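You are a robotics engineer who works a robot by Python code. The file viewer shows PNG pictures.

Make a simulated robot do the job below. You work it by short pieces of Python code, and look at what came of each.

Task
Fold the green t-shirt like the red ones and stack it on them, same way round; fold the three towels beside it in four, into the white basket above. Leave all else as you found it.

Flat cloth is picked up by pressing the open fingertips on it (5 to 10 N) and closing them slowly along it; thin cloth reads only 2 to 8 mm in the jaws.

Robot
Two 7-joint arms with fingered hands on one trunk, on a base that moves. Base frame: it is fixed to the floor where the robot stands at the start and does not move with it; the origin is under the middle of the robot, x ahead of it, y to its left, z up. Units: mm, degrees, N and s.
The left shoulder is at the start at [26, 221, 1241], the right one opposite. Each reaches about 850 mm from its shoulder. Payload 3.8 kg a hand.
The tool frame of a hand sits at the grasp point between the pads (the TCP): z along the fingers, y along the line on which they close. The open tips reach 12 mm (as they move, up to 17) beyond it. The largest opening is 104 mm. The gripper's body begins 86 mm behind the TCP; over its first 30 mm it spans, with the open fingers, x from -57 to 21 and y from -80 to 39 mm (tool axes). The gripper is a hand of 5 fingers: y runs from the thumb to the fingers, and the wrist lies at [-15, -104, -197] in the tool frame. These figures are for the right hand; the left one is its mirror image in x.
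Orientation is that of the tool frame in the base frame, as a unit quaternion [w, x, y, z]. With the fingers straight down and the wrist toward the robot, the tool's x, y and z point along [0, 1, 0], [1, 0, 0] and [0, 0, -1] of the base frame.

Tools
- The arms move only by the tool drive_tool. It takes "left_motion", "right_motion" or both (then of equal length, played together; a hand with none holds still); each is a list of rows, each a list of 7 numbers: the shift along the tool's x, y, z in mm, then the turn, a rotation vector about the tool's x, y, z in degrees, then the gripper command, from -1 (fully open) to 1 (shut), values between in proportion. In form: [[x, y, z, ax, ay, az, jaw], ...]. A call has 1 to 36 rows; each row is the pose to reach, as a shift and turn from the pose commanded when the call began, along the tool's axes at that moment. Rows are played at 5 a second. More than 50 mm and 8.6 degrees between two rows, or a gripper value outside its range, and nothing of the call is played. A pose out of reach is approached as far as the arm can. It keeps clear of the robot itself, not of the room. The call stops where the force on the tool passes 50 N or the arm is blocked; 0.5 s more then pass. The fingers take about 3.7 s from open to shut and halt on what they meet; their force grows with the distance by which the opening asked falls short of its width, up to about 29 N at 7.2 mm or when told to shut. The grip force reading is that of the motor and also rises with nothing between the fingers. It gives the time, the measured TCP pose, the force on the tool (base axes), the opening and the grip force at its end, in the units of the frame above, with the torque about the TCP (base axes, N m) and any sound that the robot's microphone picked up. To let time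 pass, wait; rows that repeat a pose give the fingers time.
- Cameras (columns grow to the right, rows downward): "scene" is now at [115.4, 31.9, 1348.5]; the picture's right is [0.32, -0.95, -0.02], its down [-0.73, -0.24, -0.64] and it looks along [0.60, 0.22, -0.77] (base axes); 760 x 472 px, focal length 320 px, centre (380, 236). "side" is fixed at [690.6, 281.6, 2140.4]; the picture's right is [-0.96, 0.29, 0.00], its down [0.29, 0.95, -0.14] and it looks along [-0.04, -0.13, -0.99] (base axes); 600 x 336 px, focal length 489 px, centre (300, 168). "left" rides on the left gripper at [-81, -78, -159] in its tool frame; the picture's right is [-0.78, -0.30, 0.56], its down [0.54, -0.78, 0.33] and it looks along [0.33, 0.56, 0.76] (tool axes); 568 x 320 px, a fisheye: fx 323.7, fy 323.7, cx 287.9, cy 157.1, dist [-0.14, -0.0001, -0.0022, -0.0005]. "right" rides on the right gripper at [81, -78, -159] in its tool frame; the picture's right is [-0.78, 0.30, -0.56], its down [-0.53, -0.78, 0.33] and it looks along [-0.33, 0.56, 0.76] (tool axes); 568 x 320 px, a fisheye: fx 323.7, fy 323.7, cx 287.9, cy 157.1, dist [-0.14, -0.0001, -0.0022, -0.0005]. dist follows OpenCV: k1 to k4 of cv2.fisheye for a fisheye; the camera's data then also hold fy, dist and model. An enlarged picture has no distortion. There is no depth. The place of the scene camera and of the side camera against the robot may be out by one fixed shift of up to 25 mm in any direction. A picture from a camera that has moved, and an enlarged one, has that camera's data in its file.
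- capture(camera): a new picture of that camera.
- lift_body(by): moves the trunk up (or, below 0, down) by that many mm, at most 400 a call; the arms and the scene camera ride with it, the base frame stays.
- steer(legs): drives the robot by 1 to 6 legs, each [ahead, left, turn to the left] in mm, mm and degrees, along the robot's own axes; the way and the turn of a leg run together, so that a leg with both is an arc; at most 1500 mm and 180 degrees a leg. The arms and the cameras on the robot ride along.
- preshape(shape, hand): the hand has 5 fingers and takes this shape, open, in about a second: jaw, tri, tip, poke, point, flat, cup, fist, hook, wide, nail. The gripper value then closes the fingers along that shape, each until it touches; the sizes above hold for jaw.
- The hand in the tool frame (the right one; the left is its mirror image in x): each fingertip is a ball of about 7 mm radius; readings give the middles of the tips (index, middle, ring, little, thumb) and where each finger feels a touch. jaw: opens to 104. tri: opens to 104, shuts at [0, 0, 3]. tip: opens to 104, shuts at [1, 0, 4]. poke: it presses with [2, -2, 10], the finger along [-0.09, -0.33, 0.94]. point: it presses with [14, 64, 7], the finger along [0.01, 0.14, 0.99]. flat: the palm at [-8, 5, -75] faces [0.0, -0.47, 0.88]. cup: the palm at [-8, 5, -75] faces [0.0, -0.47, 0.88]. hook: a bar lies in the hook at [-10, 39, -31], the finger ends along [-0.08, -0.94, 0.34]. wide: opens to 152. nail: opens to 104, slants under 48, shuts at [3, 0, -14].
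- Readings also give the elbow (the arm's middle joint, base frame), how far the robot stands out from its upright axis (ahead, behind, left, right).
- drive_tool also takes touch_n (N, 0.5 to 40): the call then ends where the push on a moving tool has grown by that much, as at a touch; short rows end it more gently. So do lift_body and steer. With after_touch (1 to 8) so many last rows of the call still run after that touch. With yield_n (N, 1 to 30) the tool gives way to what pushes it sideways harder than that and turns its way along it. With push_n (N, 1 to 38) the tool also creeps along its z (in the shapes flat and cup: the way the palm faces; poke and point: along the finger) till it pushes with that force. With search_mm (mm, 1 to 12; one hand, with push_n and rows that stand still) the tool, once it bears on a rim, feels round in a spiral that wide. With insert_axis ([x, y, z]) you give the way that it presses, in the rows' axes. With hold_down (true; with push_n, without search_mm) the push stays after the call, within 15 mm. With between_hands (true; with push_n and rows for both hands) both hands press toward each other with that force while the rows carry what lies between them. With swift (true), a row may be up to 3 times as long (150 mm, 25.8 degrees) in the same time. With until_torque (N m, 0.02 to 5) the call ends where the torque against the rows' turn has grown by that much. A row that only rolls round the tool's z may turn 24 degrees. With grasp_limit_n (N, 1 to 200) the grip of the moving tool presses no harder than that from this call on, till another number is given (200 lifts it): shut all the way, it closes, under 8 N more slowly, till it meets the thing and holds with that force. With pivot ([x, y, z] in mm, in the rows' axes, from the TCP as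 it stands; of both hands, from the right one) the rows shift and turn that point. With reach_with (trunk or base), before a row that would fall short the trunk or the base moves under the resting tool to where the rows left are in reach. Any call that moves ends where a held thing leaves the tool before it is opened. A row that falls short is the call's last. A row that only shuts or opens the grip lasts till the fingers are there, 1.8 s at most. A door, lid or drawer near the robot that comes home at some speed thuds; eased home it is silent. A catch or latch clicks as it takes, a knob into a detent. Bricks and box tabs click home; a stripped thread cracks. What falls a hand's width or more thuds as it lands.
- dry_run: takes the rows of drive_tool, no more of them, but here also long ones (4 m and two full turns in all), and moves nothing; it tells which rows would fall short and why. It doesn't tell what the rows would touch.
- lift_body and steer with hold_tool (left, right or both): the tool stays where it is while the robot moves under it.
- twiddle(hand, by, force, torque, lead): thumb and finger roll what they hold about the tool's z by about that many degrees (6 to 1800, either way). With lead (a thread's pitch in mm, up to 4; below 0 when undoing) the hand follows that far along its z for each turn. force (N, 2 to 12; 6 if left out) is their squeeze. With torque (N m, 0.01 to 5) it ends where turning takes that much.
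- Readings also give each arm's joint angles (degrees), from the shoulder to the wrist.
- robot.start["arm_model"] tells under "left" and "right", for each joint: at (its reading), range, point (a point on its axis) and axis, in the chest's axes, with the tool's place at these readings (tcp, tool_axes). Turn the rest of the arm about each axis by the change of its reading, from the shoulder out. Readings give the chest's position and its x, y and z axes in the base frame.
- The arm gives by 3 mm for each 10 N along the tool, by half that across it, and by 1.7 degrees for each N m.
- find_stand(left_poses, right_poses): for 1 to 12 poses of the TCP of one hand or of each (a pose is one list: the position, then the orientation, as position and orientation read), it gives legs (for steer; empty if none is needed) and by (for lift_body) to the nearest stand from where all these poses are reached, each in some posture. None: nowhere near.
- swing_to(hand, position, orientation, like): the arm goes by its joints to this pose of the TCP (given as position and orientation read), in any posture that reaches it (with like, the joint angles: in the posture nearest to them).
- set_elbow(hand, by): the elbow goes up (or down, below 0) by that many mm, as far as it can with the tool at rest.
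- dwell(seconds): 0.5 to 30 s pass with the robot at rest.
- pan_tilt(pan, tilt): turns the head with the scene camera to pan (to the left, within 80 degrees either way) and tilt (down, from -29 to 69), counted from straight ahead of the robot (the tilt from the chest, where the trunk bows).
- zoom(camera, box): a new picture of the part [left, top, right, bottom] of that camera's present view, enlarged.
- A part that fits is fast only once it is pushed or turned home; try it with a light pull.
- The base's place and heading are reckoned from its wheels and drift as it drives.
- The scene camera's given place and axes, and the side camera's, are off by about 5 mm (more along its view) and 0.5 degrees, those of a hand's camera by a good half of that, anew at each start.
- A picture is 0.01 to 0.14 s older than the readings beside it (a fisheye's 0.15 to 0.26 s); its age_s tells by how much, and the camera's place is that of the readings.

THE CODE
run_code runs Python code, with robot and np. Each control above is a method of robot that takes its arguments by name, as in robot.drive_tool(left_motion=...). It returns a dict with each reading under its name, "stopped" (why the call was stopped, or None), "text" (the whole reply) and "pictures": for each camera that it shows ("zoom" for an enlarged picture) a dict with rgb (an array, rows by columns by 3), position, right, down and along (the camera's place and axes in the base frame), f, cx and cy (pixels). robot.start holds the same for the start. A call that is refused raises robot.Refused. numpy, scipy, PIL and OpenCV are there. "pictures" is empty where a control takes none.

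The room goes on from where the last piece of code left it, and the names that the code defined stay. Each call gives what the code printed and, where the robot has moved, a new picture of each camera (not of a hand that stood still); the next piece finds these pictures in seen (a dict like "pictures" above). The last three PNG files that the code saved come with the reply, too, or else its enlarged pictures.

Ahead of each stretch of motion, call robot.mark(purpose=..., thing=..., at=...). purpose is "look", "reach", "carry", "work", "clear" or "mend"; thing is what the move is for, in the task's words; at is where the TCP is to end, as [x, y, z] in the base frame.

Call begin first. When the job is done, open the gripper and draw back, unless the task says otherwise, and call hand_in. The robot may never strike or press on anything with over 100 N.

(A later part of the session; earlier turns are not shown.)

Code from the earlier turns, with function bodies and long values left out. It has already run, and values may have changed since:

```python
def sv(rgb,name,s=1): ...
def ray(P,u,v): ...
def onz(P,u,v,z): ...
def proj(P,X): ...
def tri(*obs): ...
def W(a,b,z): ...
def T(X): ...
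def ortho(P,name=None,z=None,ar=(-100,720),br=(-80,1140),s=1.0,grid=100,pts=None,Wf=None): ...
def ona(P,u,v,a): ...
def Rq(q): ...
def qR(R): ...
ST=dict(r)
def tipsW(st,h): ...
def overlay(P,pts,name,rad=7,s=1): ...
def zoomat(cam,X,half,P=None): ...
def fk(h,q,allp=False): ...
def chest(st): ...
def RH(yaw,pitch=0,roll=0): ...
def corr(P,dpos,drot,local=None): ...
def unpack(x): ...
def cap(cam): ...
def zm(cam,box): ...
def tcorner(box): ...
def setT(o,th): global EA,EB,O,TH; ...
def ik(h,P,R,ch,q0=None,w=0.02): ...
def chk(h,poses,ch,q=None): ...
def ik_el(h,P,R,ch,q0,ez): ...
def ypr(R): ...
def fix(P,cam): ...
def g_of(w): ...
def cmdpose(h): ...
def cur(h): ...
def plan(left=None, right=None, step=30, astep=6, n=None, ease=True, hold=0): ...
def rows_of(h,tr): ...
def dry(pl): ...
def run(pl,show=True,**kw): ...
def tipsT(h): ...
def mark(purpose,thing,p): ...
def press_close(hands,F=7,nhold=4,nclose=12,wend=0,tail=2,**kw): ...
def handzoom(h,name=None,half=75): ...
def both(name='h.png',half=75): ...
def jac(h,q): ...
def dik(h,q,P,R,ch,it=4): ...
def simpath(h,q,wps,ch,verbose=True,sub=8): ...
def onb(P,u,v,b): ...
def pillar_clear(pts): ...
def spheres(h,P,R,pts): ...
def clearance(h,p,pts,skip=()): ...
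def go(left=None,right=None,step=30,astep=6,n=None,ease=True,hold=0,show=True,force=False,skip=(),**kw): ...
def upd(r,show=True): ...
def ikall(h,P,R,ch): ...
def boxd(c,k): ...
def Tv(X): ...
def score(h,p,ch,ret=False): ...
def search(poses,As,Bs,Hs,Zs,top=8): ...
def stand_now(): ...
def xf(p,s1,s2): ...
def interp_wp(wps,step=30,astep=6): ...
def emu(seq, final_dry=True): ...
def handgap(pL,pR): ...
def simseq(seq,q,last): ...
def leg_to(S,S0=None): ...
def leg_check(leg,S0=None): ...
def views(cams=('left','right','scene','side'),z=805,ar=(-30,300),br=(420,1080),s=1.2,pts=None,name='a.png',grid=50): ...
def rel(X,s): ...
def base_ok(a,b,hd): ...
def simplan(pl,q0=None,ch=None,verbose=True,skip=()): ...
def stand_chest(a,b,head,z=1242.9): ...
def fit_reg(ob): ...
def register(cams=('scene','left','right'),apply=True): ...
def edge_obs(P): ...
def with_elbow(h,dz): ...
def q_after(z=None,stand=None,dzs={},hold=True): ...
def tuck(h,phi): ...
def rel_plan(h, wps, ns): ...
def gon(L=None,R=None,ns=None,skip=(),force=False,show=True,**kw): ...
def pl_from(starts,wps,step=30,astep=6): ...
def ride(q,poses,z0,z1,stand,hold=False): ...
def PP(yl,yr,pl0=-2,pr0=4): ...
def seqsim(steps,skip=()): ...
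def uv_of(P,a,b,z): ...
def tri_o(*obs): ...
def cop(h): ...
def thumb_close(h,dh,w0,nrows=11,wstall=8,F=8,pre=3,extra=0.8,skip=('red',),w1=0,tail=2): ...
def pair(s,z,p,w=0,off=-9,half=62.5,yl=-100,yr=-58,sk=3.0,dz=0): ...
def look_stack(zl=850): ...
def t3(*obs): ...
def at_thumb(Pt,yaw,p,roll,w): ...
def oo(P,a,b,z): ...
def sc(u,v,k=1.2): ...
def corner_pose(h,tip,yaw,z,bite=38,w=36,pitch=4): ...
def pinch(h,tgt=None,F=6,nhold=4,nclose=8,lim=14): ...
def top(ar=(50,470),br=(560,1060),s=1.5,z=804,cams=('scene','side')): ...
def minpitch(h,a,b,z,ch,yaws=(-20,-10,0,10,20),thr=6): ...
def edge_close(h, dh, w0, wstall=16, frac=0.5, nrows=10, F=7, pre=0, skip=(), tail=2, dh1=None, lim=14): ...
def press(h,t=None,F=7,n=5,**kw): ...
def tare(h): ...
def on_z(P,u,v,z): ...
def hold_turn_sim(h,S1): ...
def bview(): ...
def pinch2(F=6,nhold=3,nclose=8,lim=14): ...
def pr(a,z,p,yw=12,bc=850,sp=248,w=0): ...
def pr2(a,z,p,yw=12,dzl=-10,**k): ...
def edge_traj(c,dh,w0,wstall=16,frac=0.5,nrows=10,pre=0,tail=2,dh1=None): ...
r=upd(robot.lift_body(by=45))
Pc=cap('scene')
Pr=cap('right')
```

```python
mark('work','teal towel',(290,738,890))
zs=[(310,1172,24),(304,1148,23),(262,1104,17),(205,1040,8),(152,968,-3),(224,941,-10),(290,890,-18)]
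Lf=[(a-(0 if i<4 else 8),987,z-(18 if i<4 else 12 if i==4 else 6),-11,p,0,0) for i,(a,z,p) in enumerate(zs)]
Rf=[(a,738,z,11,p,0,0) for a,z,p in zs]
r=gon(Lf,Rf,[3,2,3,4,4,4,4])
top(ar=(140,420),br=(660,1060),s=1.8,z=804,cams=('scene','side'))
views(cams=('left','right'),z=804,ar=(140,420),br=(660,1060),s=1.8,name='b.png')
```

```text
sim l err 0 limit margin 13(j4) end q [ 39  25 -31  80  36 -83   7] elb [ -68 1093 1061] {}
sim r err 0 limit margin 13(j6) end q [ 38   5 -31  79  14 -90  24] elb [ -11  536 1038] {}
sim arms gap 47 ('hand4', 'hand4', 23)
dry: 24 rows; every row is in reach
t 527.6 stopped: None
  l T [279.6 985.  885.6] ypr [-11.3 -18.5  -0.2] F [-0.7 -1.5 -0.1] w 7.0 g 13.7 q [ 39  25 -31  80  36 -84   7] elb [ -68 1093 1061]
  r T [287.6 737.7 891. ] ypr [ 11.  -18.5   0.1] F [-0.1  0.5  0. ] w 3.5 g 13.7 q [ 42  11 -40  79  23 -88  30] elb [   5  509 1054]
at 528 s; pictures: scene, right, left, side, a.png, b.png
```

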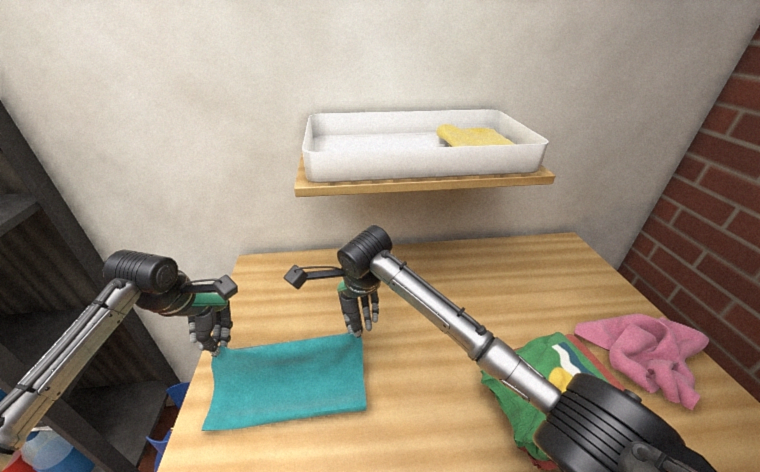

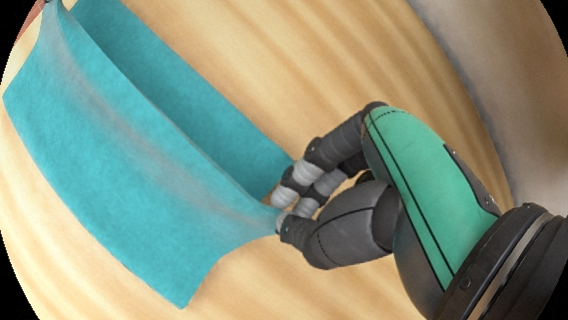

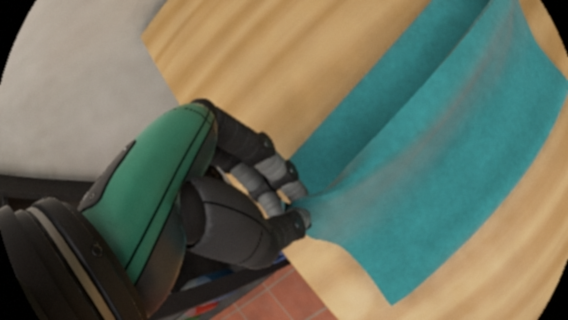

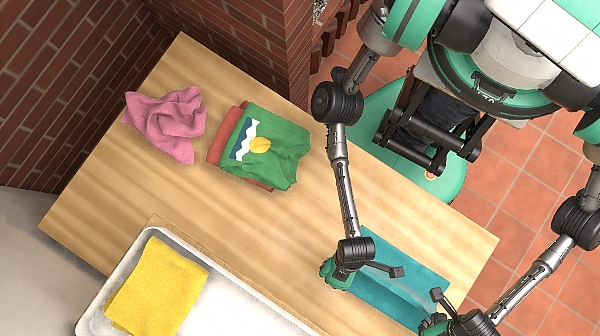

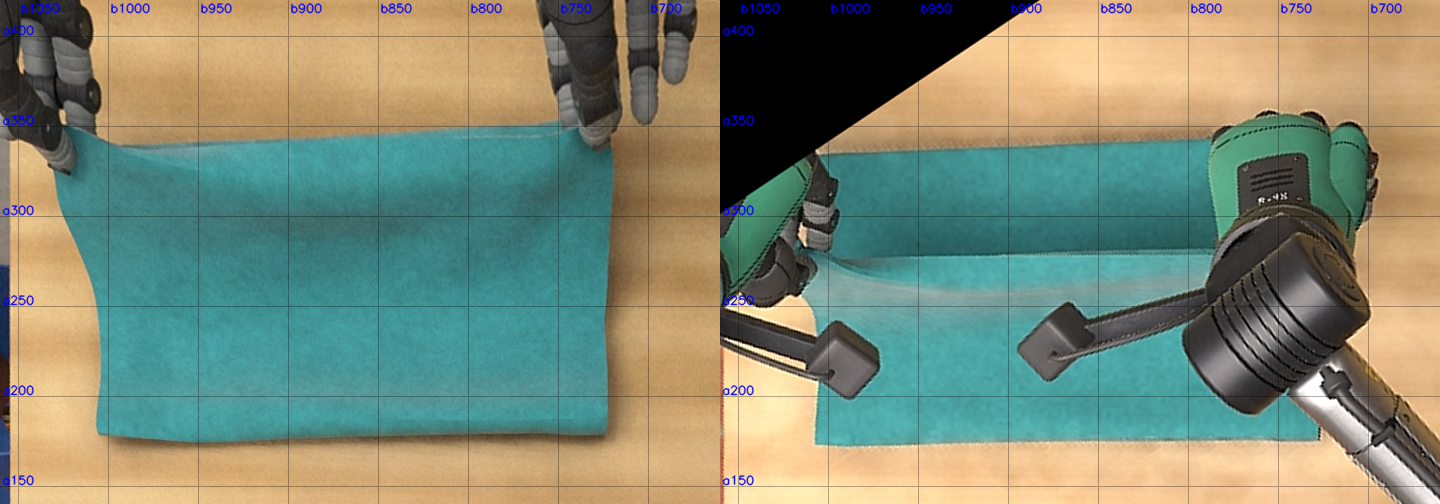

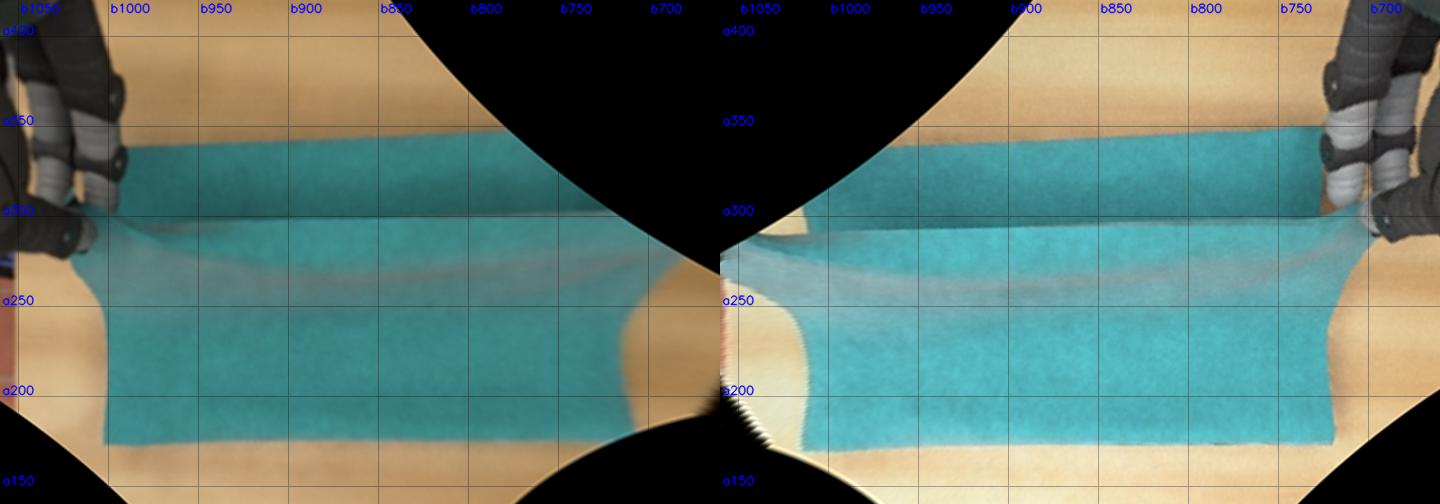

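```python
mark('work','teal towel',(338,737,826))
r=gon([(305,986,848,-11,-24,0,0),(319,986,824,-11,-26,0,0)],[(324,737,849,11,-24,0,0),(338,737,826,11,-26,0,0)],[3,3],show=False)
mark('clear','teal towel',(352,730,885))
r=gon([(319,987,827,-11,-26,0,24),(332,988,834,-11,-24,0,26),(332,986,885,-18,-10,0,32)],[(338,736,829,11,-26,0,24),(354,735,835,11,-24,0,26),(352,728,885,8,-8,0,32)],[4,2,3])
top(ar=(140,420),br=(660,1060),s=1.8,z=808,cams=('scene','side'))
sv(zm('right',[100,150,290,320])['rgb'],'g.png')
```

```text
sim l err 0 limit margin 32(j6) end q [ 52  13 -36  45  35 -75  -2] elb [ -10 1035 1094] {'table': (26, 'hand0')}
sim r err 0 limit margin 21(j2) end q [ 56  -2 -40  36  27 -74  19] elb [  44  576 1107] {'shelf': (56, 'hand5'), 'table': (28, 'hand0')}
sim arms gap 39 ('hand4', 'hand4', 5)
dry: 6 rows; every row is in reach
sim l err 0 limit margin 35(j2) end q [ 43  22 -31  70  38 -72  -5] elb [ -51 1082 1070] {'table': (28, 'hand0')}
sim r err 0 limit margin 20(j2) end q [ 45  11 -40  71  18 -75  31] elb [  13  511 1063] {'shelf': (44, 'hand5'), 'basket': (64, 'hand5'), 'table': (30, 'hand0')}
sim arms gap 40 ('hand4', 'hand4', 0)
dry: 9 rows; every row is in reach
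t 531.7 stopped: None
  l T [331.5 986.4 885.4] ypr [-17.8  -9.9   0.3] F [-0.   0.3 -0.6] w 31.1 g 0.1 q [ 43  22 -31  71  38 -72  -4] elb [ -52 1082 1069]
  r T [352.  727.3 885.4] ypr [ 8.1 -7.5 -0.4] F [-0.3 -0.1  0.5] w 32.1 g 0.1 q [ 44  10 -40  72  17 -75  31] elb [  11  511 1061]
at 532 s; pictures: scene, right, left, side, a.png, g.png
```

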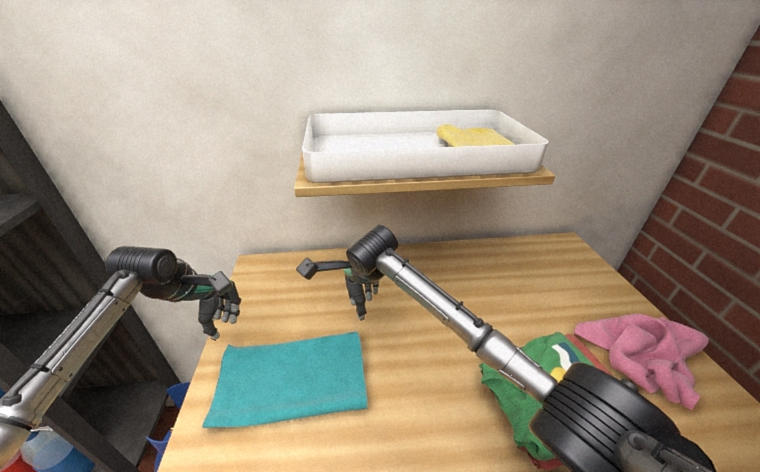

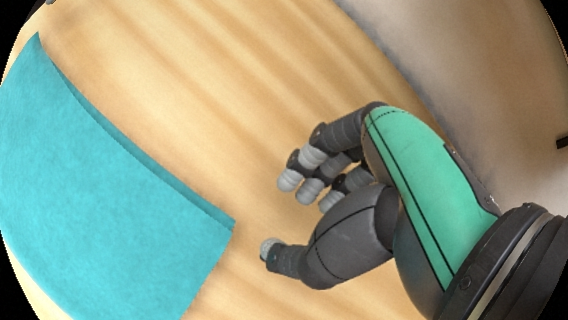

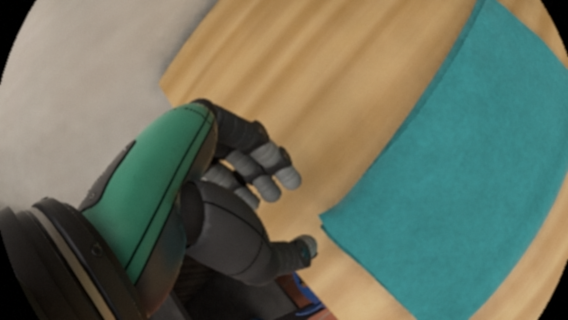

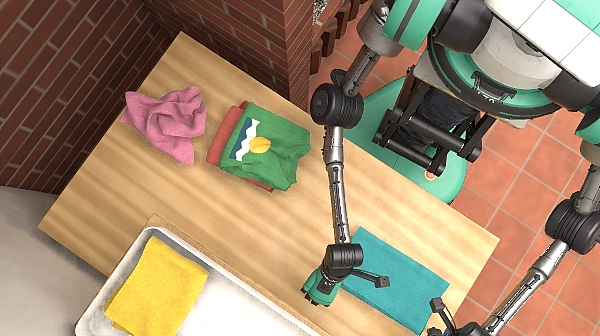

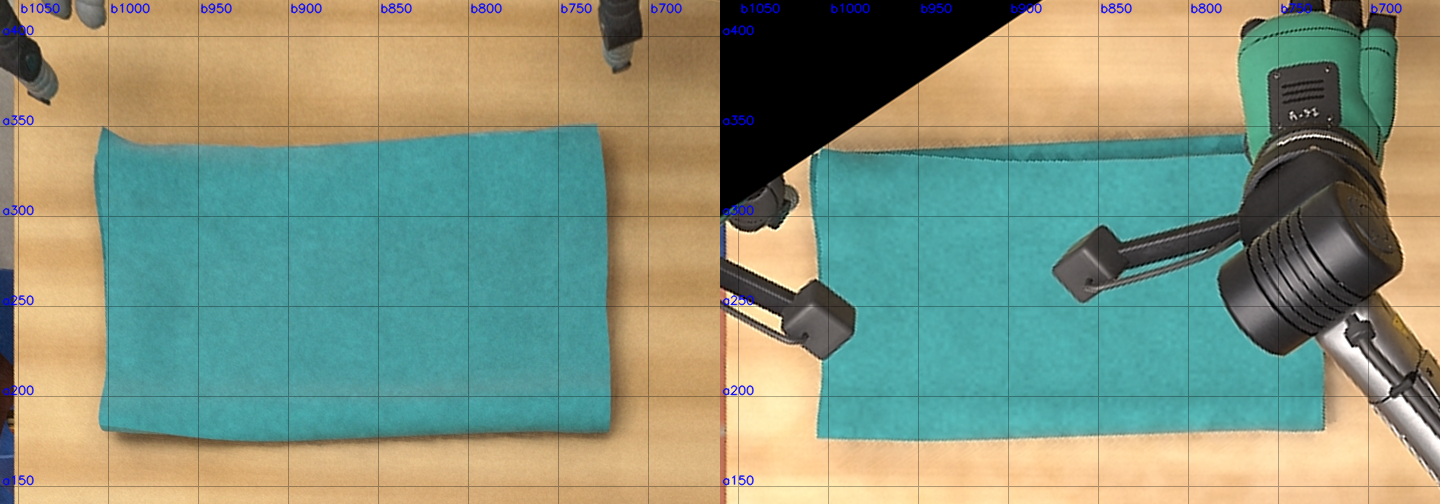

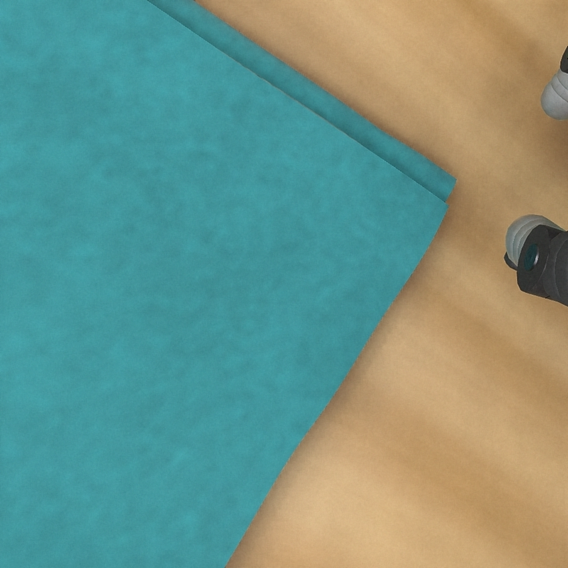

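```python
La=[(320,880,905,-48,-8,0,36),(275,775,875,-76,-8,0,40),(259,736,832,-87,-7,0,40)]
Ra=[(360,680,893,4,-6,0,32),(366,622,895,0,-3,0,32),(368,580,895,-3,-2,0,32)]
tailL=[('move',[(259,736,814,-87,-7,0,40),(259,748,814,-87,-10,0,0)],None),
 ('move',[(259,785,876,-87,-5,0,0),(259,843,900,-86,5,0,0),(259,897,895,-86,17,0,0),(259,940,866,-85,27,0,0),(259,962,833,-84,33,0,0)],None),
 ('move',[(256,1002,836,-80,32,0,22),(245,1020,875,-65,24,0,26)],None)]
seqsim([('move',La,Ra)]+tailL)
print('====');seqsim([('elbow','right',-20),('move',La,Ra)])
```

```text
-- move 
sim l err 0 limit margin 23(j2) end q [ 48   0 -47  53  57 -73 -61] elb [ -21  967 1073] {'table': (49, 'hand0')}
sim r err 0 limit margin 33(j2) end q [ 36  26 -31  83  19 -72  33] elb [ -24  427 1054] {'pillar': (38, 'upper')}
sim arms gap 46 ('hand1', 'hand4', 9)
-- move 
sim l err 0 limit margin 21(j2) end q [ 48   0 -48  50  56 -72 -62] elb [ -20  965 1075] {'table': (29, 'hand0')}
sim r err 0 limit margin 43(j6) end q [ 36  26 -31  83  19 -72  33] elb [ -24  427 1054] {'pillar': (38, 'upper')}
-- move 
sim l err 0 limit margin 9(j4) end q [  54   15  -19   12   94  -91 -118] elb [ -12 1058 1109] {'table': (29, 'hand0')}
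sim r err 0 limit margin 43(j6) end q [ 36  26 -31  83  19 -72  33] elb [ -24  427 1054] {'pillar': (38, 'upper')}
-- move 
sim l err 39 limit margin 5(j4) end q [  57   21  -12    8   91  -91 -119] elb [ -15 1089 1127] {'table': (41, 'hand3')}
sim r err 0 limit margin 43(j6) end q [ 36  26 -31  83  19 -72  33] elb [ -24  427 1054] {'pillar': (38, 'upper')}
====
-- elbow right
   right 0 [ 38.   1. -24.  71.   4. -76.  20.] [ -12.5  554.4 1042.5]
-- move 
sim l err 0 limit margin 23(j2) end q [ 48   0 -47  53  57 -73 -61] elb [ -21  967 1073] {'table': (49, 'hand0')}
sim r err 0 limit margin 23(j2) end q [ 30  13 -14  83   7 -75  20] elb [ -39  483 1024] {}
sim arms gap 46 ('hand1', 'hand4', 9)
at 532 s; pictures: none, as the robot has not moved
```

```python
mark('clear','teal towel',(368,580,895))
r=upd(robot.set_elbow(hand='right',by=-22),False); print(T(ST['right_elbow']))
mark('reach','teal towel',(259,736,814))
La=[(320,880,915,-48,-8,0,36),(277,778,902,-75,-8,0,40),(259,736,878,-88,-7,0,42)]
Ra=[(360,680,905,4,-5,0,32),(366,622,928,0,-1,0,32),(368,580,938,-3,2,0,32)]
r=go(La,Ra,show=False,astep=7)
r=upd(robot.lift_body(by=-45))
print(tipsT('left'))
sv(ortho(handzoom('left',half=90),None,z=806,ar=(190,340),br=(680,830),s=4,grid=25),'a.png')
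```

```text
[  -3.3  538.3 1046. ]
sim l err 0 limit margin 25(j2) end q [ 49   3 -46  62  58 -79 -56] elb [ -14  981 1076] {}
sim r err 0 limit margin 27(j2) end q [ 31  19 -18  91  10 -77  26] elb [ -35  455 1030] {'pillar': (62, 'upper'), 'shelf': (49, 'hand1')}
sim arms gap 52 ('hand1', 'hand4', 8)
dry: 12 rows; every row is in reach
t 536.7 stopped: None
  l T [259.3 736.6 833.6] ypr [-88.1  -7.2  -0.1] F [-0.3 -0.2 -0.1] w 40.5 g 0.1 q [ 48   2 -42  66  53 -82 -56] elb [ -15  976 1017]
  r T [367.3 579.8 894.4] ypr [-3.2  2.   0.3] F [-0.4 -0.5  0.1] w 32.1 g 0.1 q [ 31  18 -16  94   9 -79  25] elb [-35 459 977]
[[254.3 709.6 826.1]
 [271.  710.2 826.4]
 [286.8 710.4 829. ]
 [303.6 707.1 841.8]
 [258.6 764.7 834.3]]
at 537 s; pictures: scene, right, left, side, a.png
```

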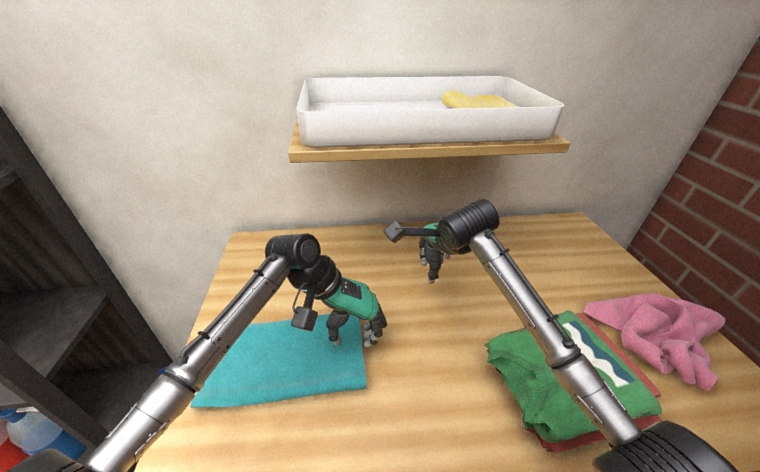

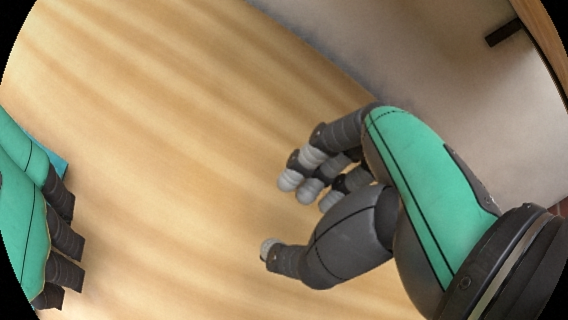

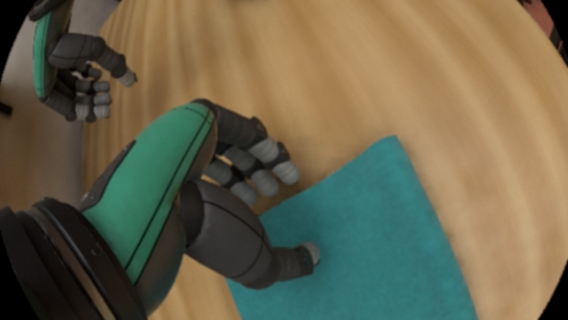

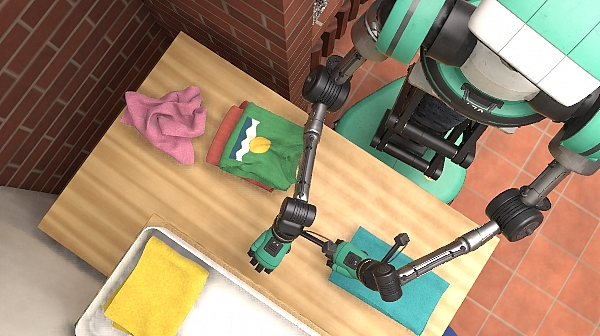

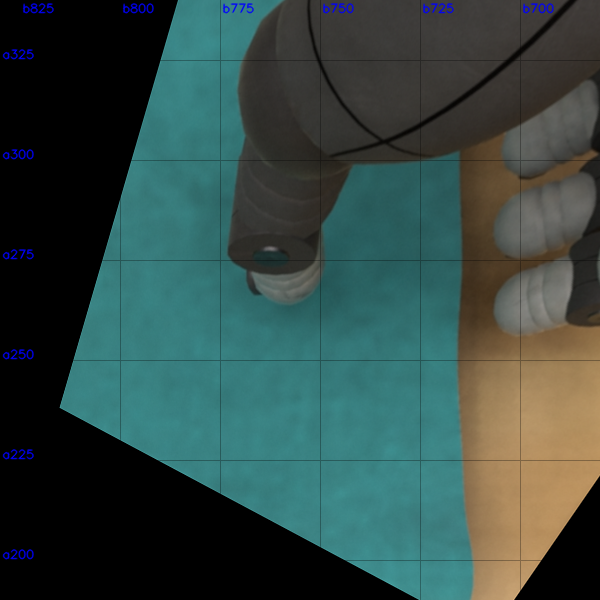

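```python
tare('left')
c=cur('left'); t=np.array([259,729,817,-88,-6.3,0,42.])
r=run({'left':np.array([c+(t-c)*f for f in (0.55,0.9,1,1,1,1)])},False,push_n=8,hold_down=True)
print(cop('left')); print(tipsT('left')); print([l for l in r['text'].split('\n') if 'touch' in l])
mark('work','teal towel',(259,745,814))
r=thumb_close('left',4.6,42,nrows=11,wstall=11,F=8,pre=1,extra=0.9,skip=())
def gap(h):
    t=np.array(ST[h+'_fingertips']); return np.round([np.linalg.norm(t[i]-t[4])-14 for i in (0,1)],1)
print(cop('left'),gap('left')); print(tipsT('left'))
handzoom('left','h.png',half=75)
P=cap('scene'); u,v=proj(P,W(240,735,815)); sv(zm('scene',[u-40,v-35,u+40,v+35])['rgb'],'b.png')
```

```text
(array([-0.5, -4. , -8.5]), np.float64(2.7), np.float64(26.9))
[[253.4 702.7 807.8]
 [270.1 702.4 808.1]
 [285.9 702.7 810.8]
 [302.5 699.5 823.9]
 [257.2 758.5 814.6]]
['left_touch: [[-9.1, 27.5, 11.6], [6.8, 26.3, 12.2], -, -, -]']
[[258.5 728.8 811.5 -88.2  -4.7   0.4  42. ]
 [258.2 740.1 811.  -88.2  -8.    0.4  19.1]
 [258.1 744.1 810.6 -88.2 -10.6   0.4   0. ]]
sim l err 0 limit margin 23(j2) end q [ 47   1 -44  63  51 -81 -57] elb [ -17  974 1017] {'table': (26, 'hand0')}
t 541.4 stopped: None
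  l T [258.6 741.5 813.4] ypr [-88.1 -10.7   0.1] F [ 0.7 -2.8  8.1] w 11.1 g 14.1 q [ 48   1 -44  63  51 -81 -56] elb [ -15  971 1018]
  r T [366.8 579.7 893.2] ypr [-3.2  1.9  0.2] F [-0.1 -0.2  0. ] w 32.1 g 0.0 q [ 31  18 -16  94   9 -79  25] elb [-35 459 977]
   ['left_touch: [[-9.9, 12.4, 11.4], -, -, -, -]']
(array([ 0.9,  1.2, -8.6]), np.float64(-3.2), np.float64(2.0)) [1.8 6.7]
[[253.3 731.4 807.7]
 [269.3 730.8 808.2]
 [285.5 734.6 811.9]
 [302.2 731.  822.5]
 [256.  745.7 813.8]]
at 542 s; pictures: scene, left, side, h.png, b.png
```

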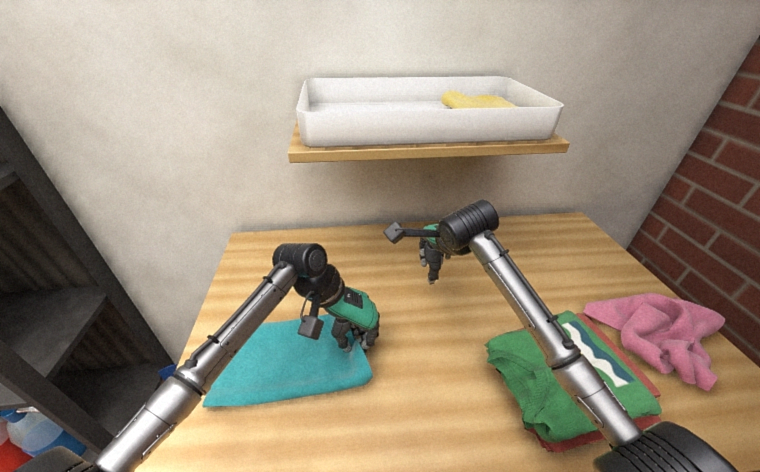

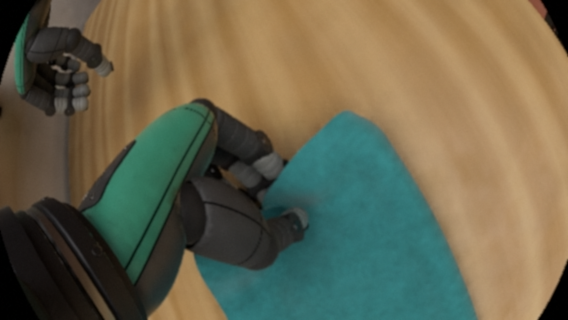

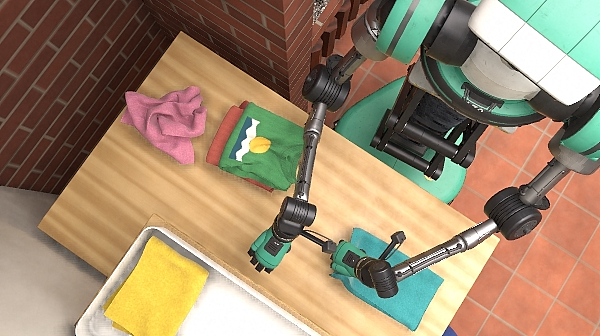

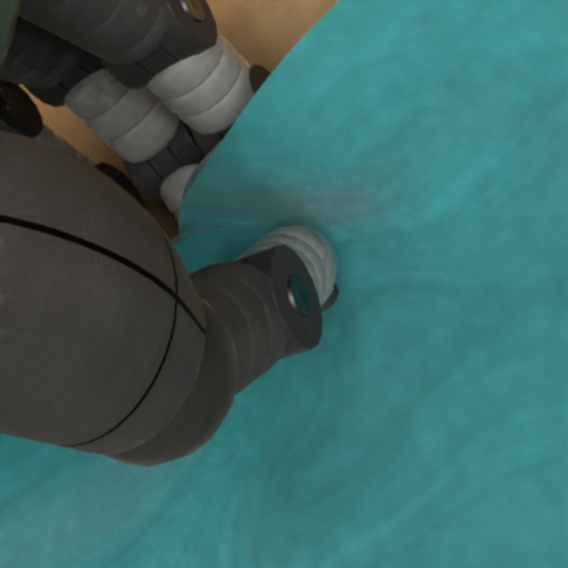

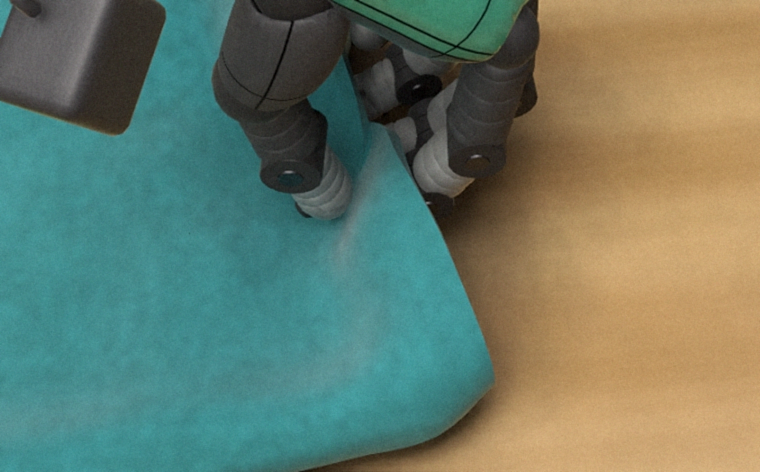

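```python
sv(cap('right')['rgb'],'a.png')
sv(zm('right',[0,140,120,320])['rgb'],'g.png')
P=cap('side'); u,v=proj(P,W(259,720,815)); sv(zm('side',[u-40,v-40,u+40,v+35])['rgb'],'b.png')
```

```text
at 542 s; pictures: a.png, g.png, b.png
```

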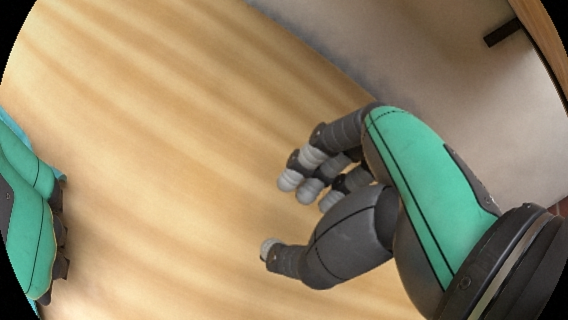

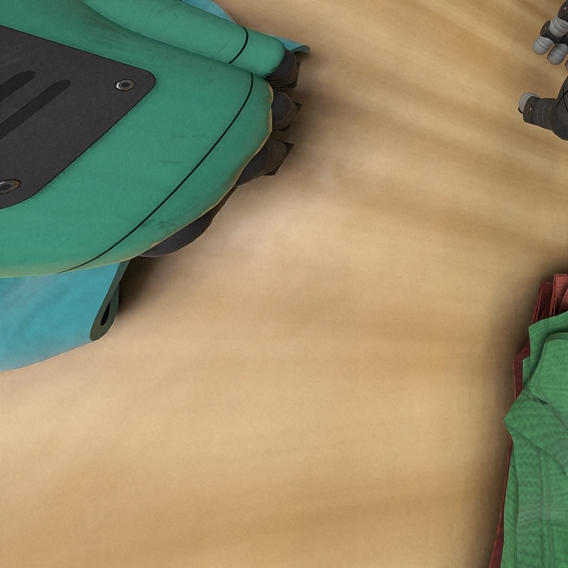

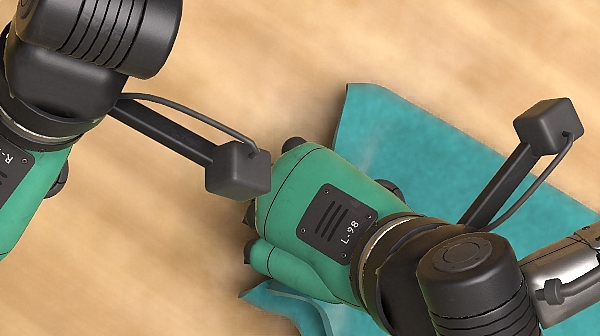

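```python
mark('work','teal towel',(259,755,870))
r=go([(259,746,838,-88,-10,0,0),(259,758,868,-87,-8,0,0)],[(372,570,885,6,4,0,32),(380,555,875,18,8,0,32)],step=18)
print(gap('left'))
P=cap('right'); u,v=proj(P,W(259,750,850)); print(u,v); sv(zm('right',[max(0,u-80),min(v-80,160),max(0,u-80)+160,min(v+80,320)])['rgb'],'g.png')
P=cap('scene'); u,v=proj(P,W(250,750,850)); sv(zm('scene',[u-50,v-45,u+50,v+45])['rgb'],'b.png')
```

```text
sim l err 0 limit margin 24(j2) end q [ 48   5 -40  72  54 -87 -53] elb [ -14  992 1021] {'table': (33, 'hand0')}
sim r err 0 limit margin 38(j6) end q [ 28  26 -13  90  31 -62   0] elb [-50 418 983] {'pillar': (23, 'upper'), 'red': (67, 'upper'), 'red2': (60, 'upper')}
dry: 6 rows; every row is in reach
t 543.2 stopped: None
  l T [258.7 760.  865.7] ypr [-86.8  -8.4   0. ] F [-0.3 -0.3 -0.3] w 5.1 g 14.0 q [ 48   5 -40  72  54 -87 -53] elb [ -14  994 1020]
  r T [380.3 554.7 875.7] ypr [17.9  8.2 -0.2] F [-0.  -0.5 -0.1] w 32.1 g 0.0 q [ 28  26 -13  90  30 -62   0] elb [-50 418 982]
[1.2 3.9]
-4.9988392823213985 109.64667066641664
at 544 s; pictures: scene, right, left, side, g.png, b.png
```

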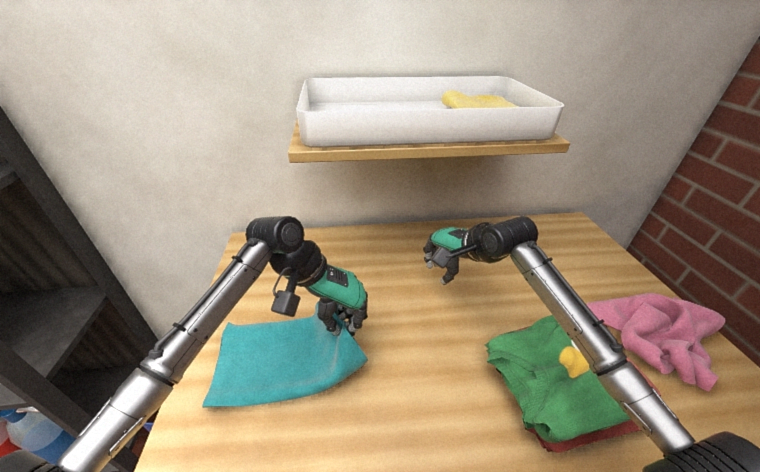

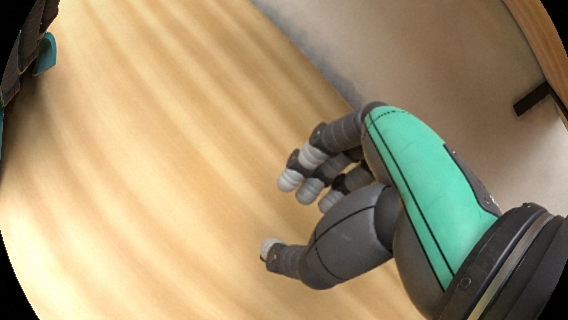

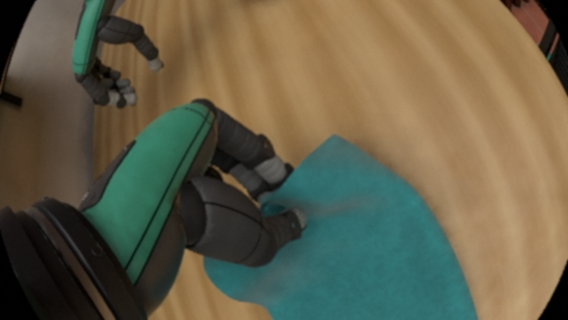

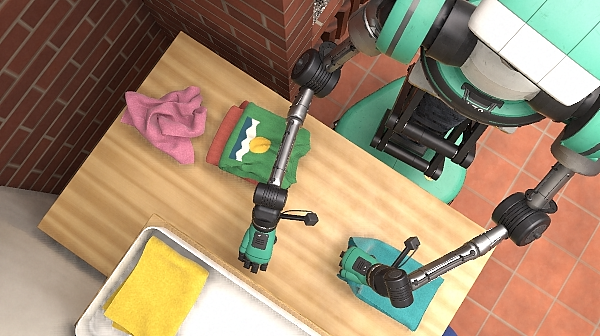

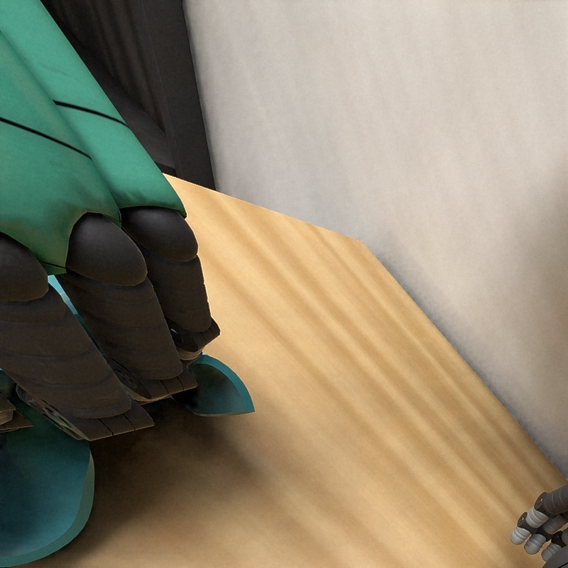

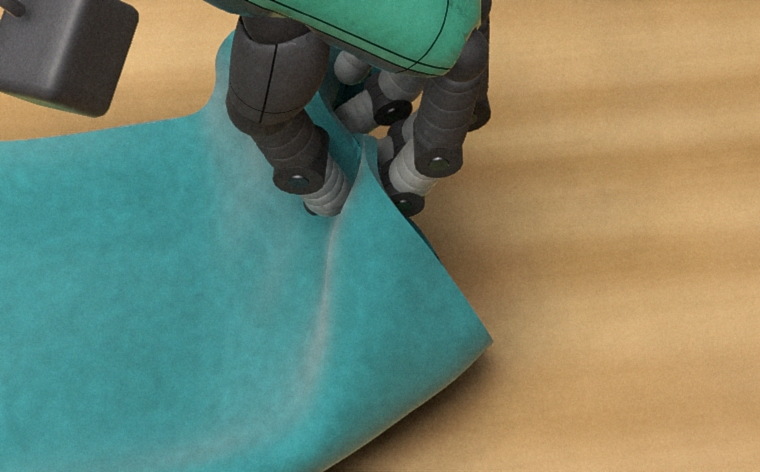

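```python
mark('mend','teal towel',(259,975,850))
r=gon([(259,746,868,-88,-6,0,0),(259,744,826,-88,-6,0,0),(259,741,827,-88,-8,0,24),(259,742,868,-88,-6,0,30),(259,860,885,-88,0,0,40),(259,965,848,-88,7,0,44)],None,[2,3,4,2,4,5])
top(ar=(140,400),br=(660,1060),s=1.8,z=808,cams=('scene','side'))
sv(ortho(handzoom('left',half=90),None,z=807,ar=(190,340),br=(900,1050),s=4,grid=25),'b.png')
P=cap('right'); u,v=proj(P,W(259,715,810)); print(u,v); sv(zm('right',[max(0,u-80),min(v-80,160),max(0,u-80)+160,min(v+80,320)])['rgb'],'g.png')
print(tipsT('left'))
```

```text
sim l err 0 limit margin 23(j6) end q [ 41  24 -20  68  75 -92 -81] elb [ -59 1094 1014] {'table': (44, 'hand0')}
dry: 20 rows; every row is in reach
t 549.5 stopped: None
  l T [259.5 965.2 848.3] ypr [-88.3   7.1  -0.1] F [-0.6  0.  -0.1] w 43.5 g 0.0 q [ 42  26 -24  67  79 -90 -81] elb [ -59 1102 1020]
  r T [380.5 555.1 875. ] ypr [17.9  8.1 -0.1] F [-0.2 -0.1  0.3] w 32.1 g 0.1 q [ 28  26 -13  90  30 -62   0] elb [-50 418 982]
11.098893804969862 171.6431700303475
[[253.7 936.6 847.7]
 [270.8 936.3 847.1]
 [288.8 937.3 851.8]
 [303.6 936.9 863.1]
 [259.3 994.3 841.6]]
at 549 s; pictures: scene, left, side, a.png, b.png, g.png
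```

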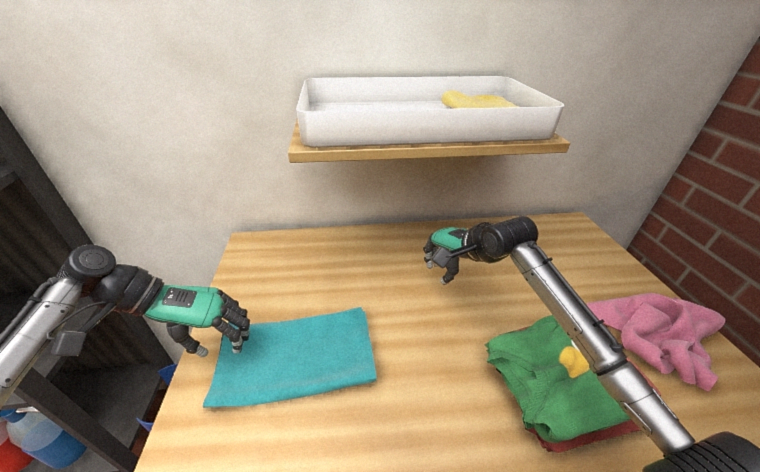

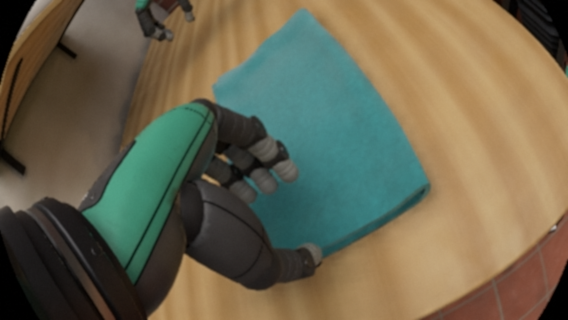

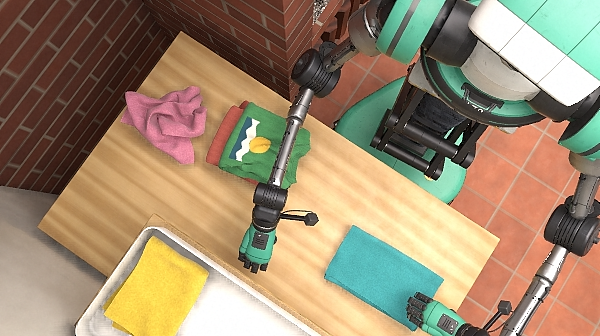

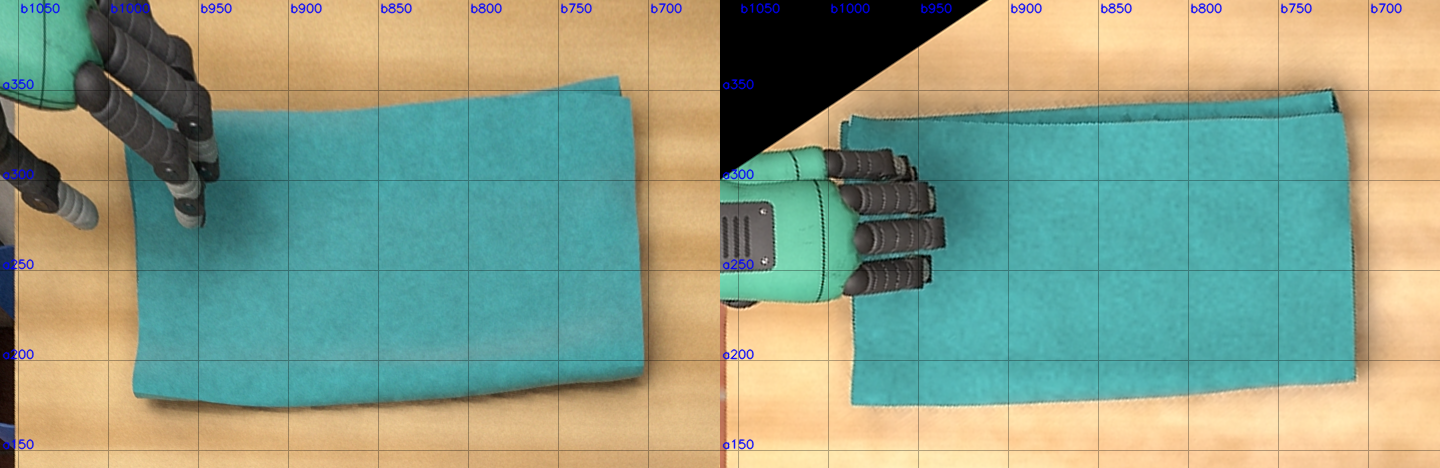

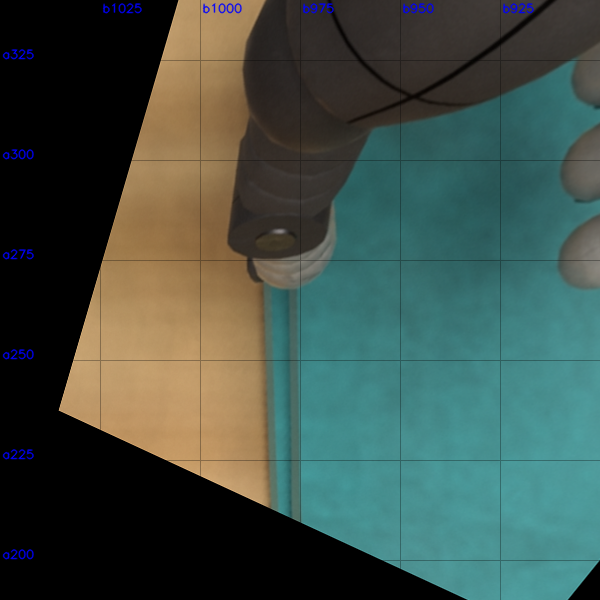

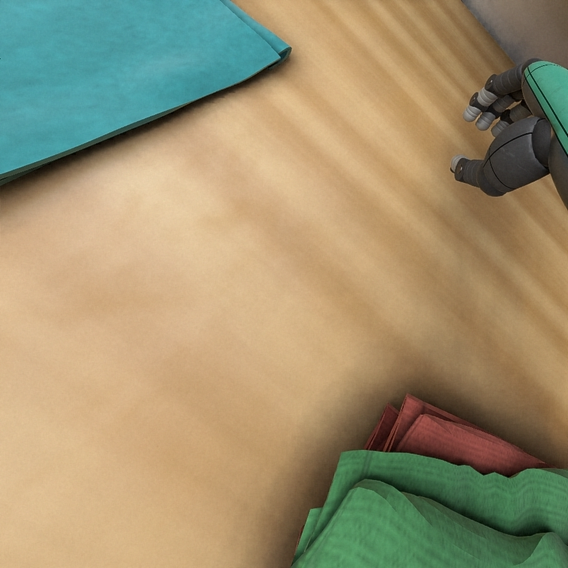

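```python
tare('left')
mark('reach','teal towel',(257,966,814))
c=cur('left'); t=np.array([257,967,819,-89,6.6,0,44.])
r=run({'left':np.array([c+(t-c)*f for f in (0.4,0.75,0.95,1,1,1,1)])},push_n=9,hold_down=True)
print(cop('left')); print(tipsT('left'))
handzoom('left','h.png',half=75)
```

```text
t 551.4 stopped: None
  l T [257.8 965.6 815.3] ypr [-88.7   6.3   0.2] F [-1.2  0.6  9. ] w 43.5 g 0.0 q [ 41  25 -25  63  77 -88 -86] elb [ -59 1096 1015]
  r T [379.8 555.  875.4] ypr [17.9  8.3 -0.1] F [ 0.  -0.1  0.1] w 32.1 g 0.1 q [ 28  26 -13  90  30 -62   0] elb [-50 418 982]
   ['left_touch: [-, -, -, -, [-3.4, -33.0, 12.2]]']
(array([-0.5,  0.4, -9.1]), np.float64(-4.1), np.float64(-19.6))
[[252.4 936.3 814. ]
 [268.9 936.7 813.7]
 [286.9 937.6 818.6]
 [301.6 936.8 829.9]
 [257.1 996.  809.6]]
at 551 s; pictures: scene, left, side, h.png
```

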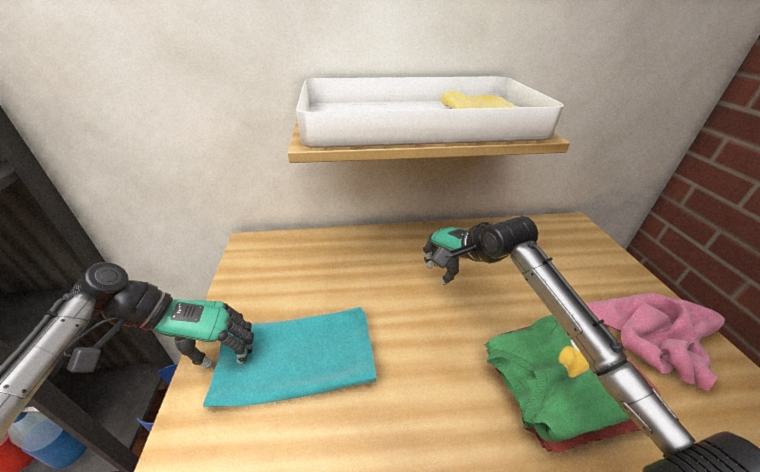

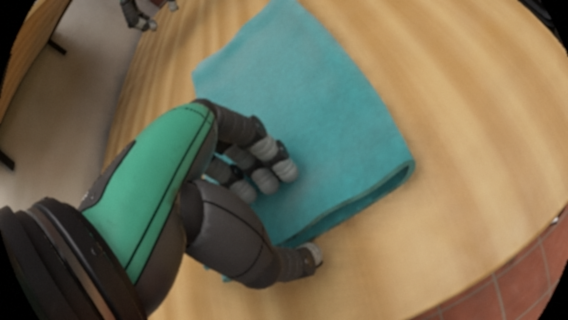

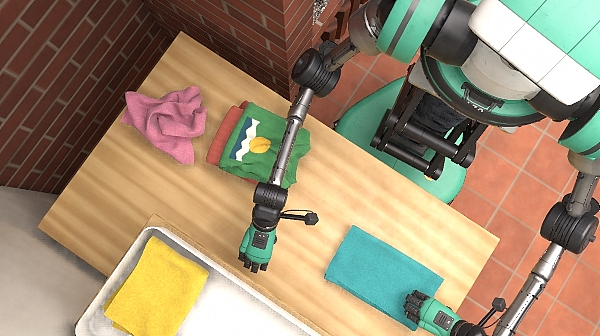

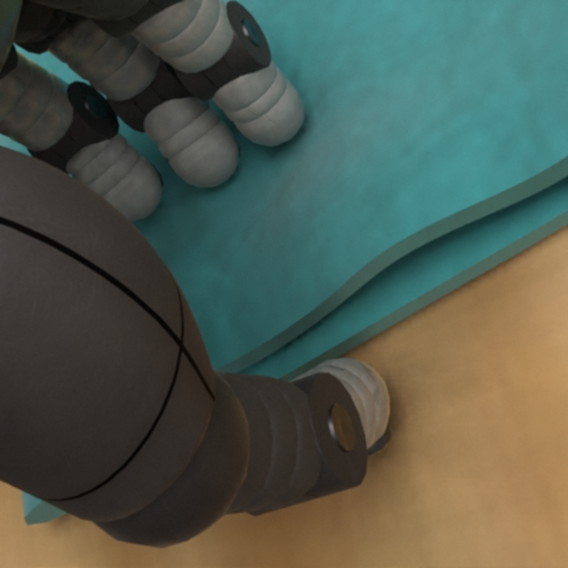

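```python
mark('work','teal towel',(257,962,814))
tr=edge_traj(cur('left'),5.0,44,wstall=11,frac=0.55,nrows=12,pre=2,tail=2,dh1=5.0)
ok,_=simplan({'left':tr})
r=run({'left':tr},push_n=9,grasp_limit_n=14)
print(cop('left'),gap('left')); print(tipsT('left'))
handzoom('left','h.png',half=75)
```

```text
sim l err 0 limit margin 26(j6) end q [ 41  24 -23  59  81 -88 -90] elb [ -59 1092 1014] {'table': (36, 'hand0')}
t 554.9 stopped: None
  l T [257.8 962.7 812.7] ypr [-89.1  12.2   0.5] F [-0.  -1.1  9.4] w 16.2 g 14.2 q [ 41  24 -22  59  81 -88 -90] elb [ -59 1091 1013]
  r T [379.9 554.6 875.6] ypr [17.9  8.3 -0.1] F [-0.1 -0.1 -0.3] w 32.1 g 0.0 q [ 28  26 -13  90  30 -62   0] elb [-50 418 982]
(array([ 0.7,  3.2, -9. ]), np.float64(1.9), np.float64(5.8)) [4.1 8. ]
[[251.9 948.9 811.8]
 [268.8 947.3 813.3]
 [286.6 951.8 815.3]
 [300.8 953.5 827.2]
 [257.4 966.2 812.7]]
at 555 s; pictures: scene, left, side, h.png
```

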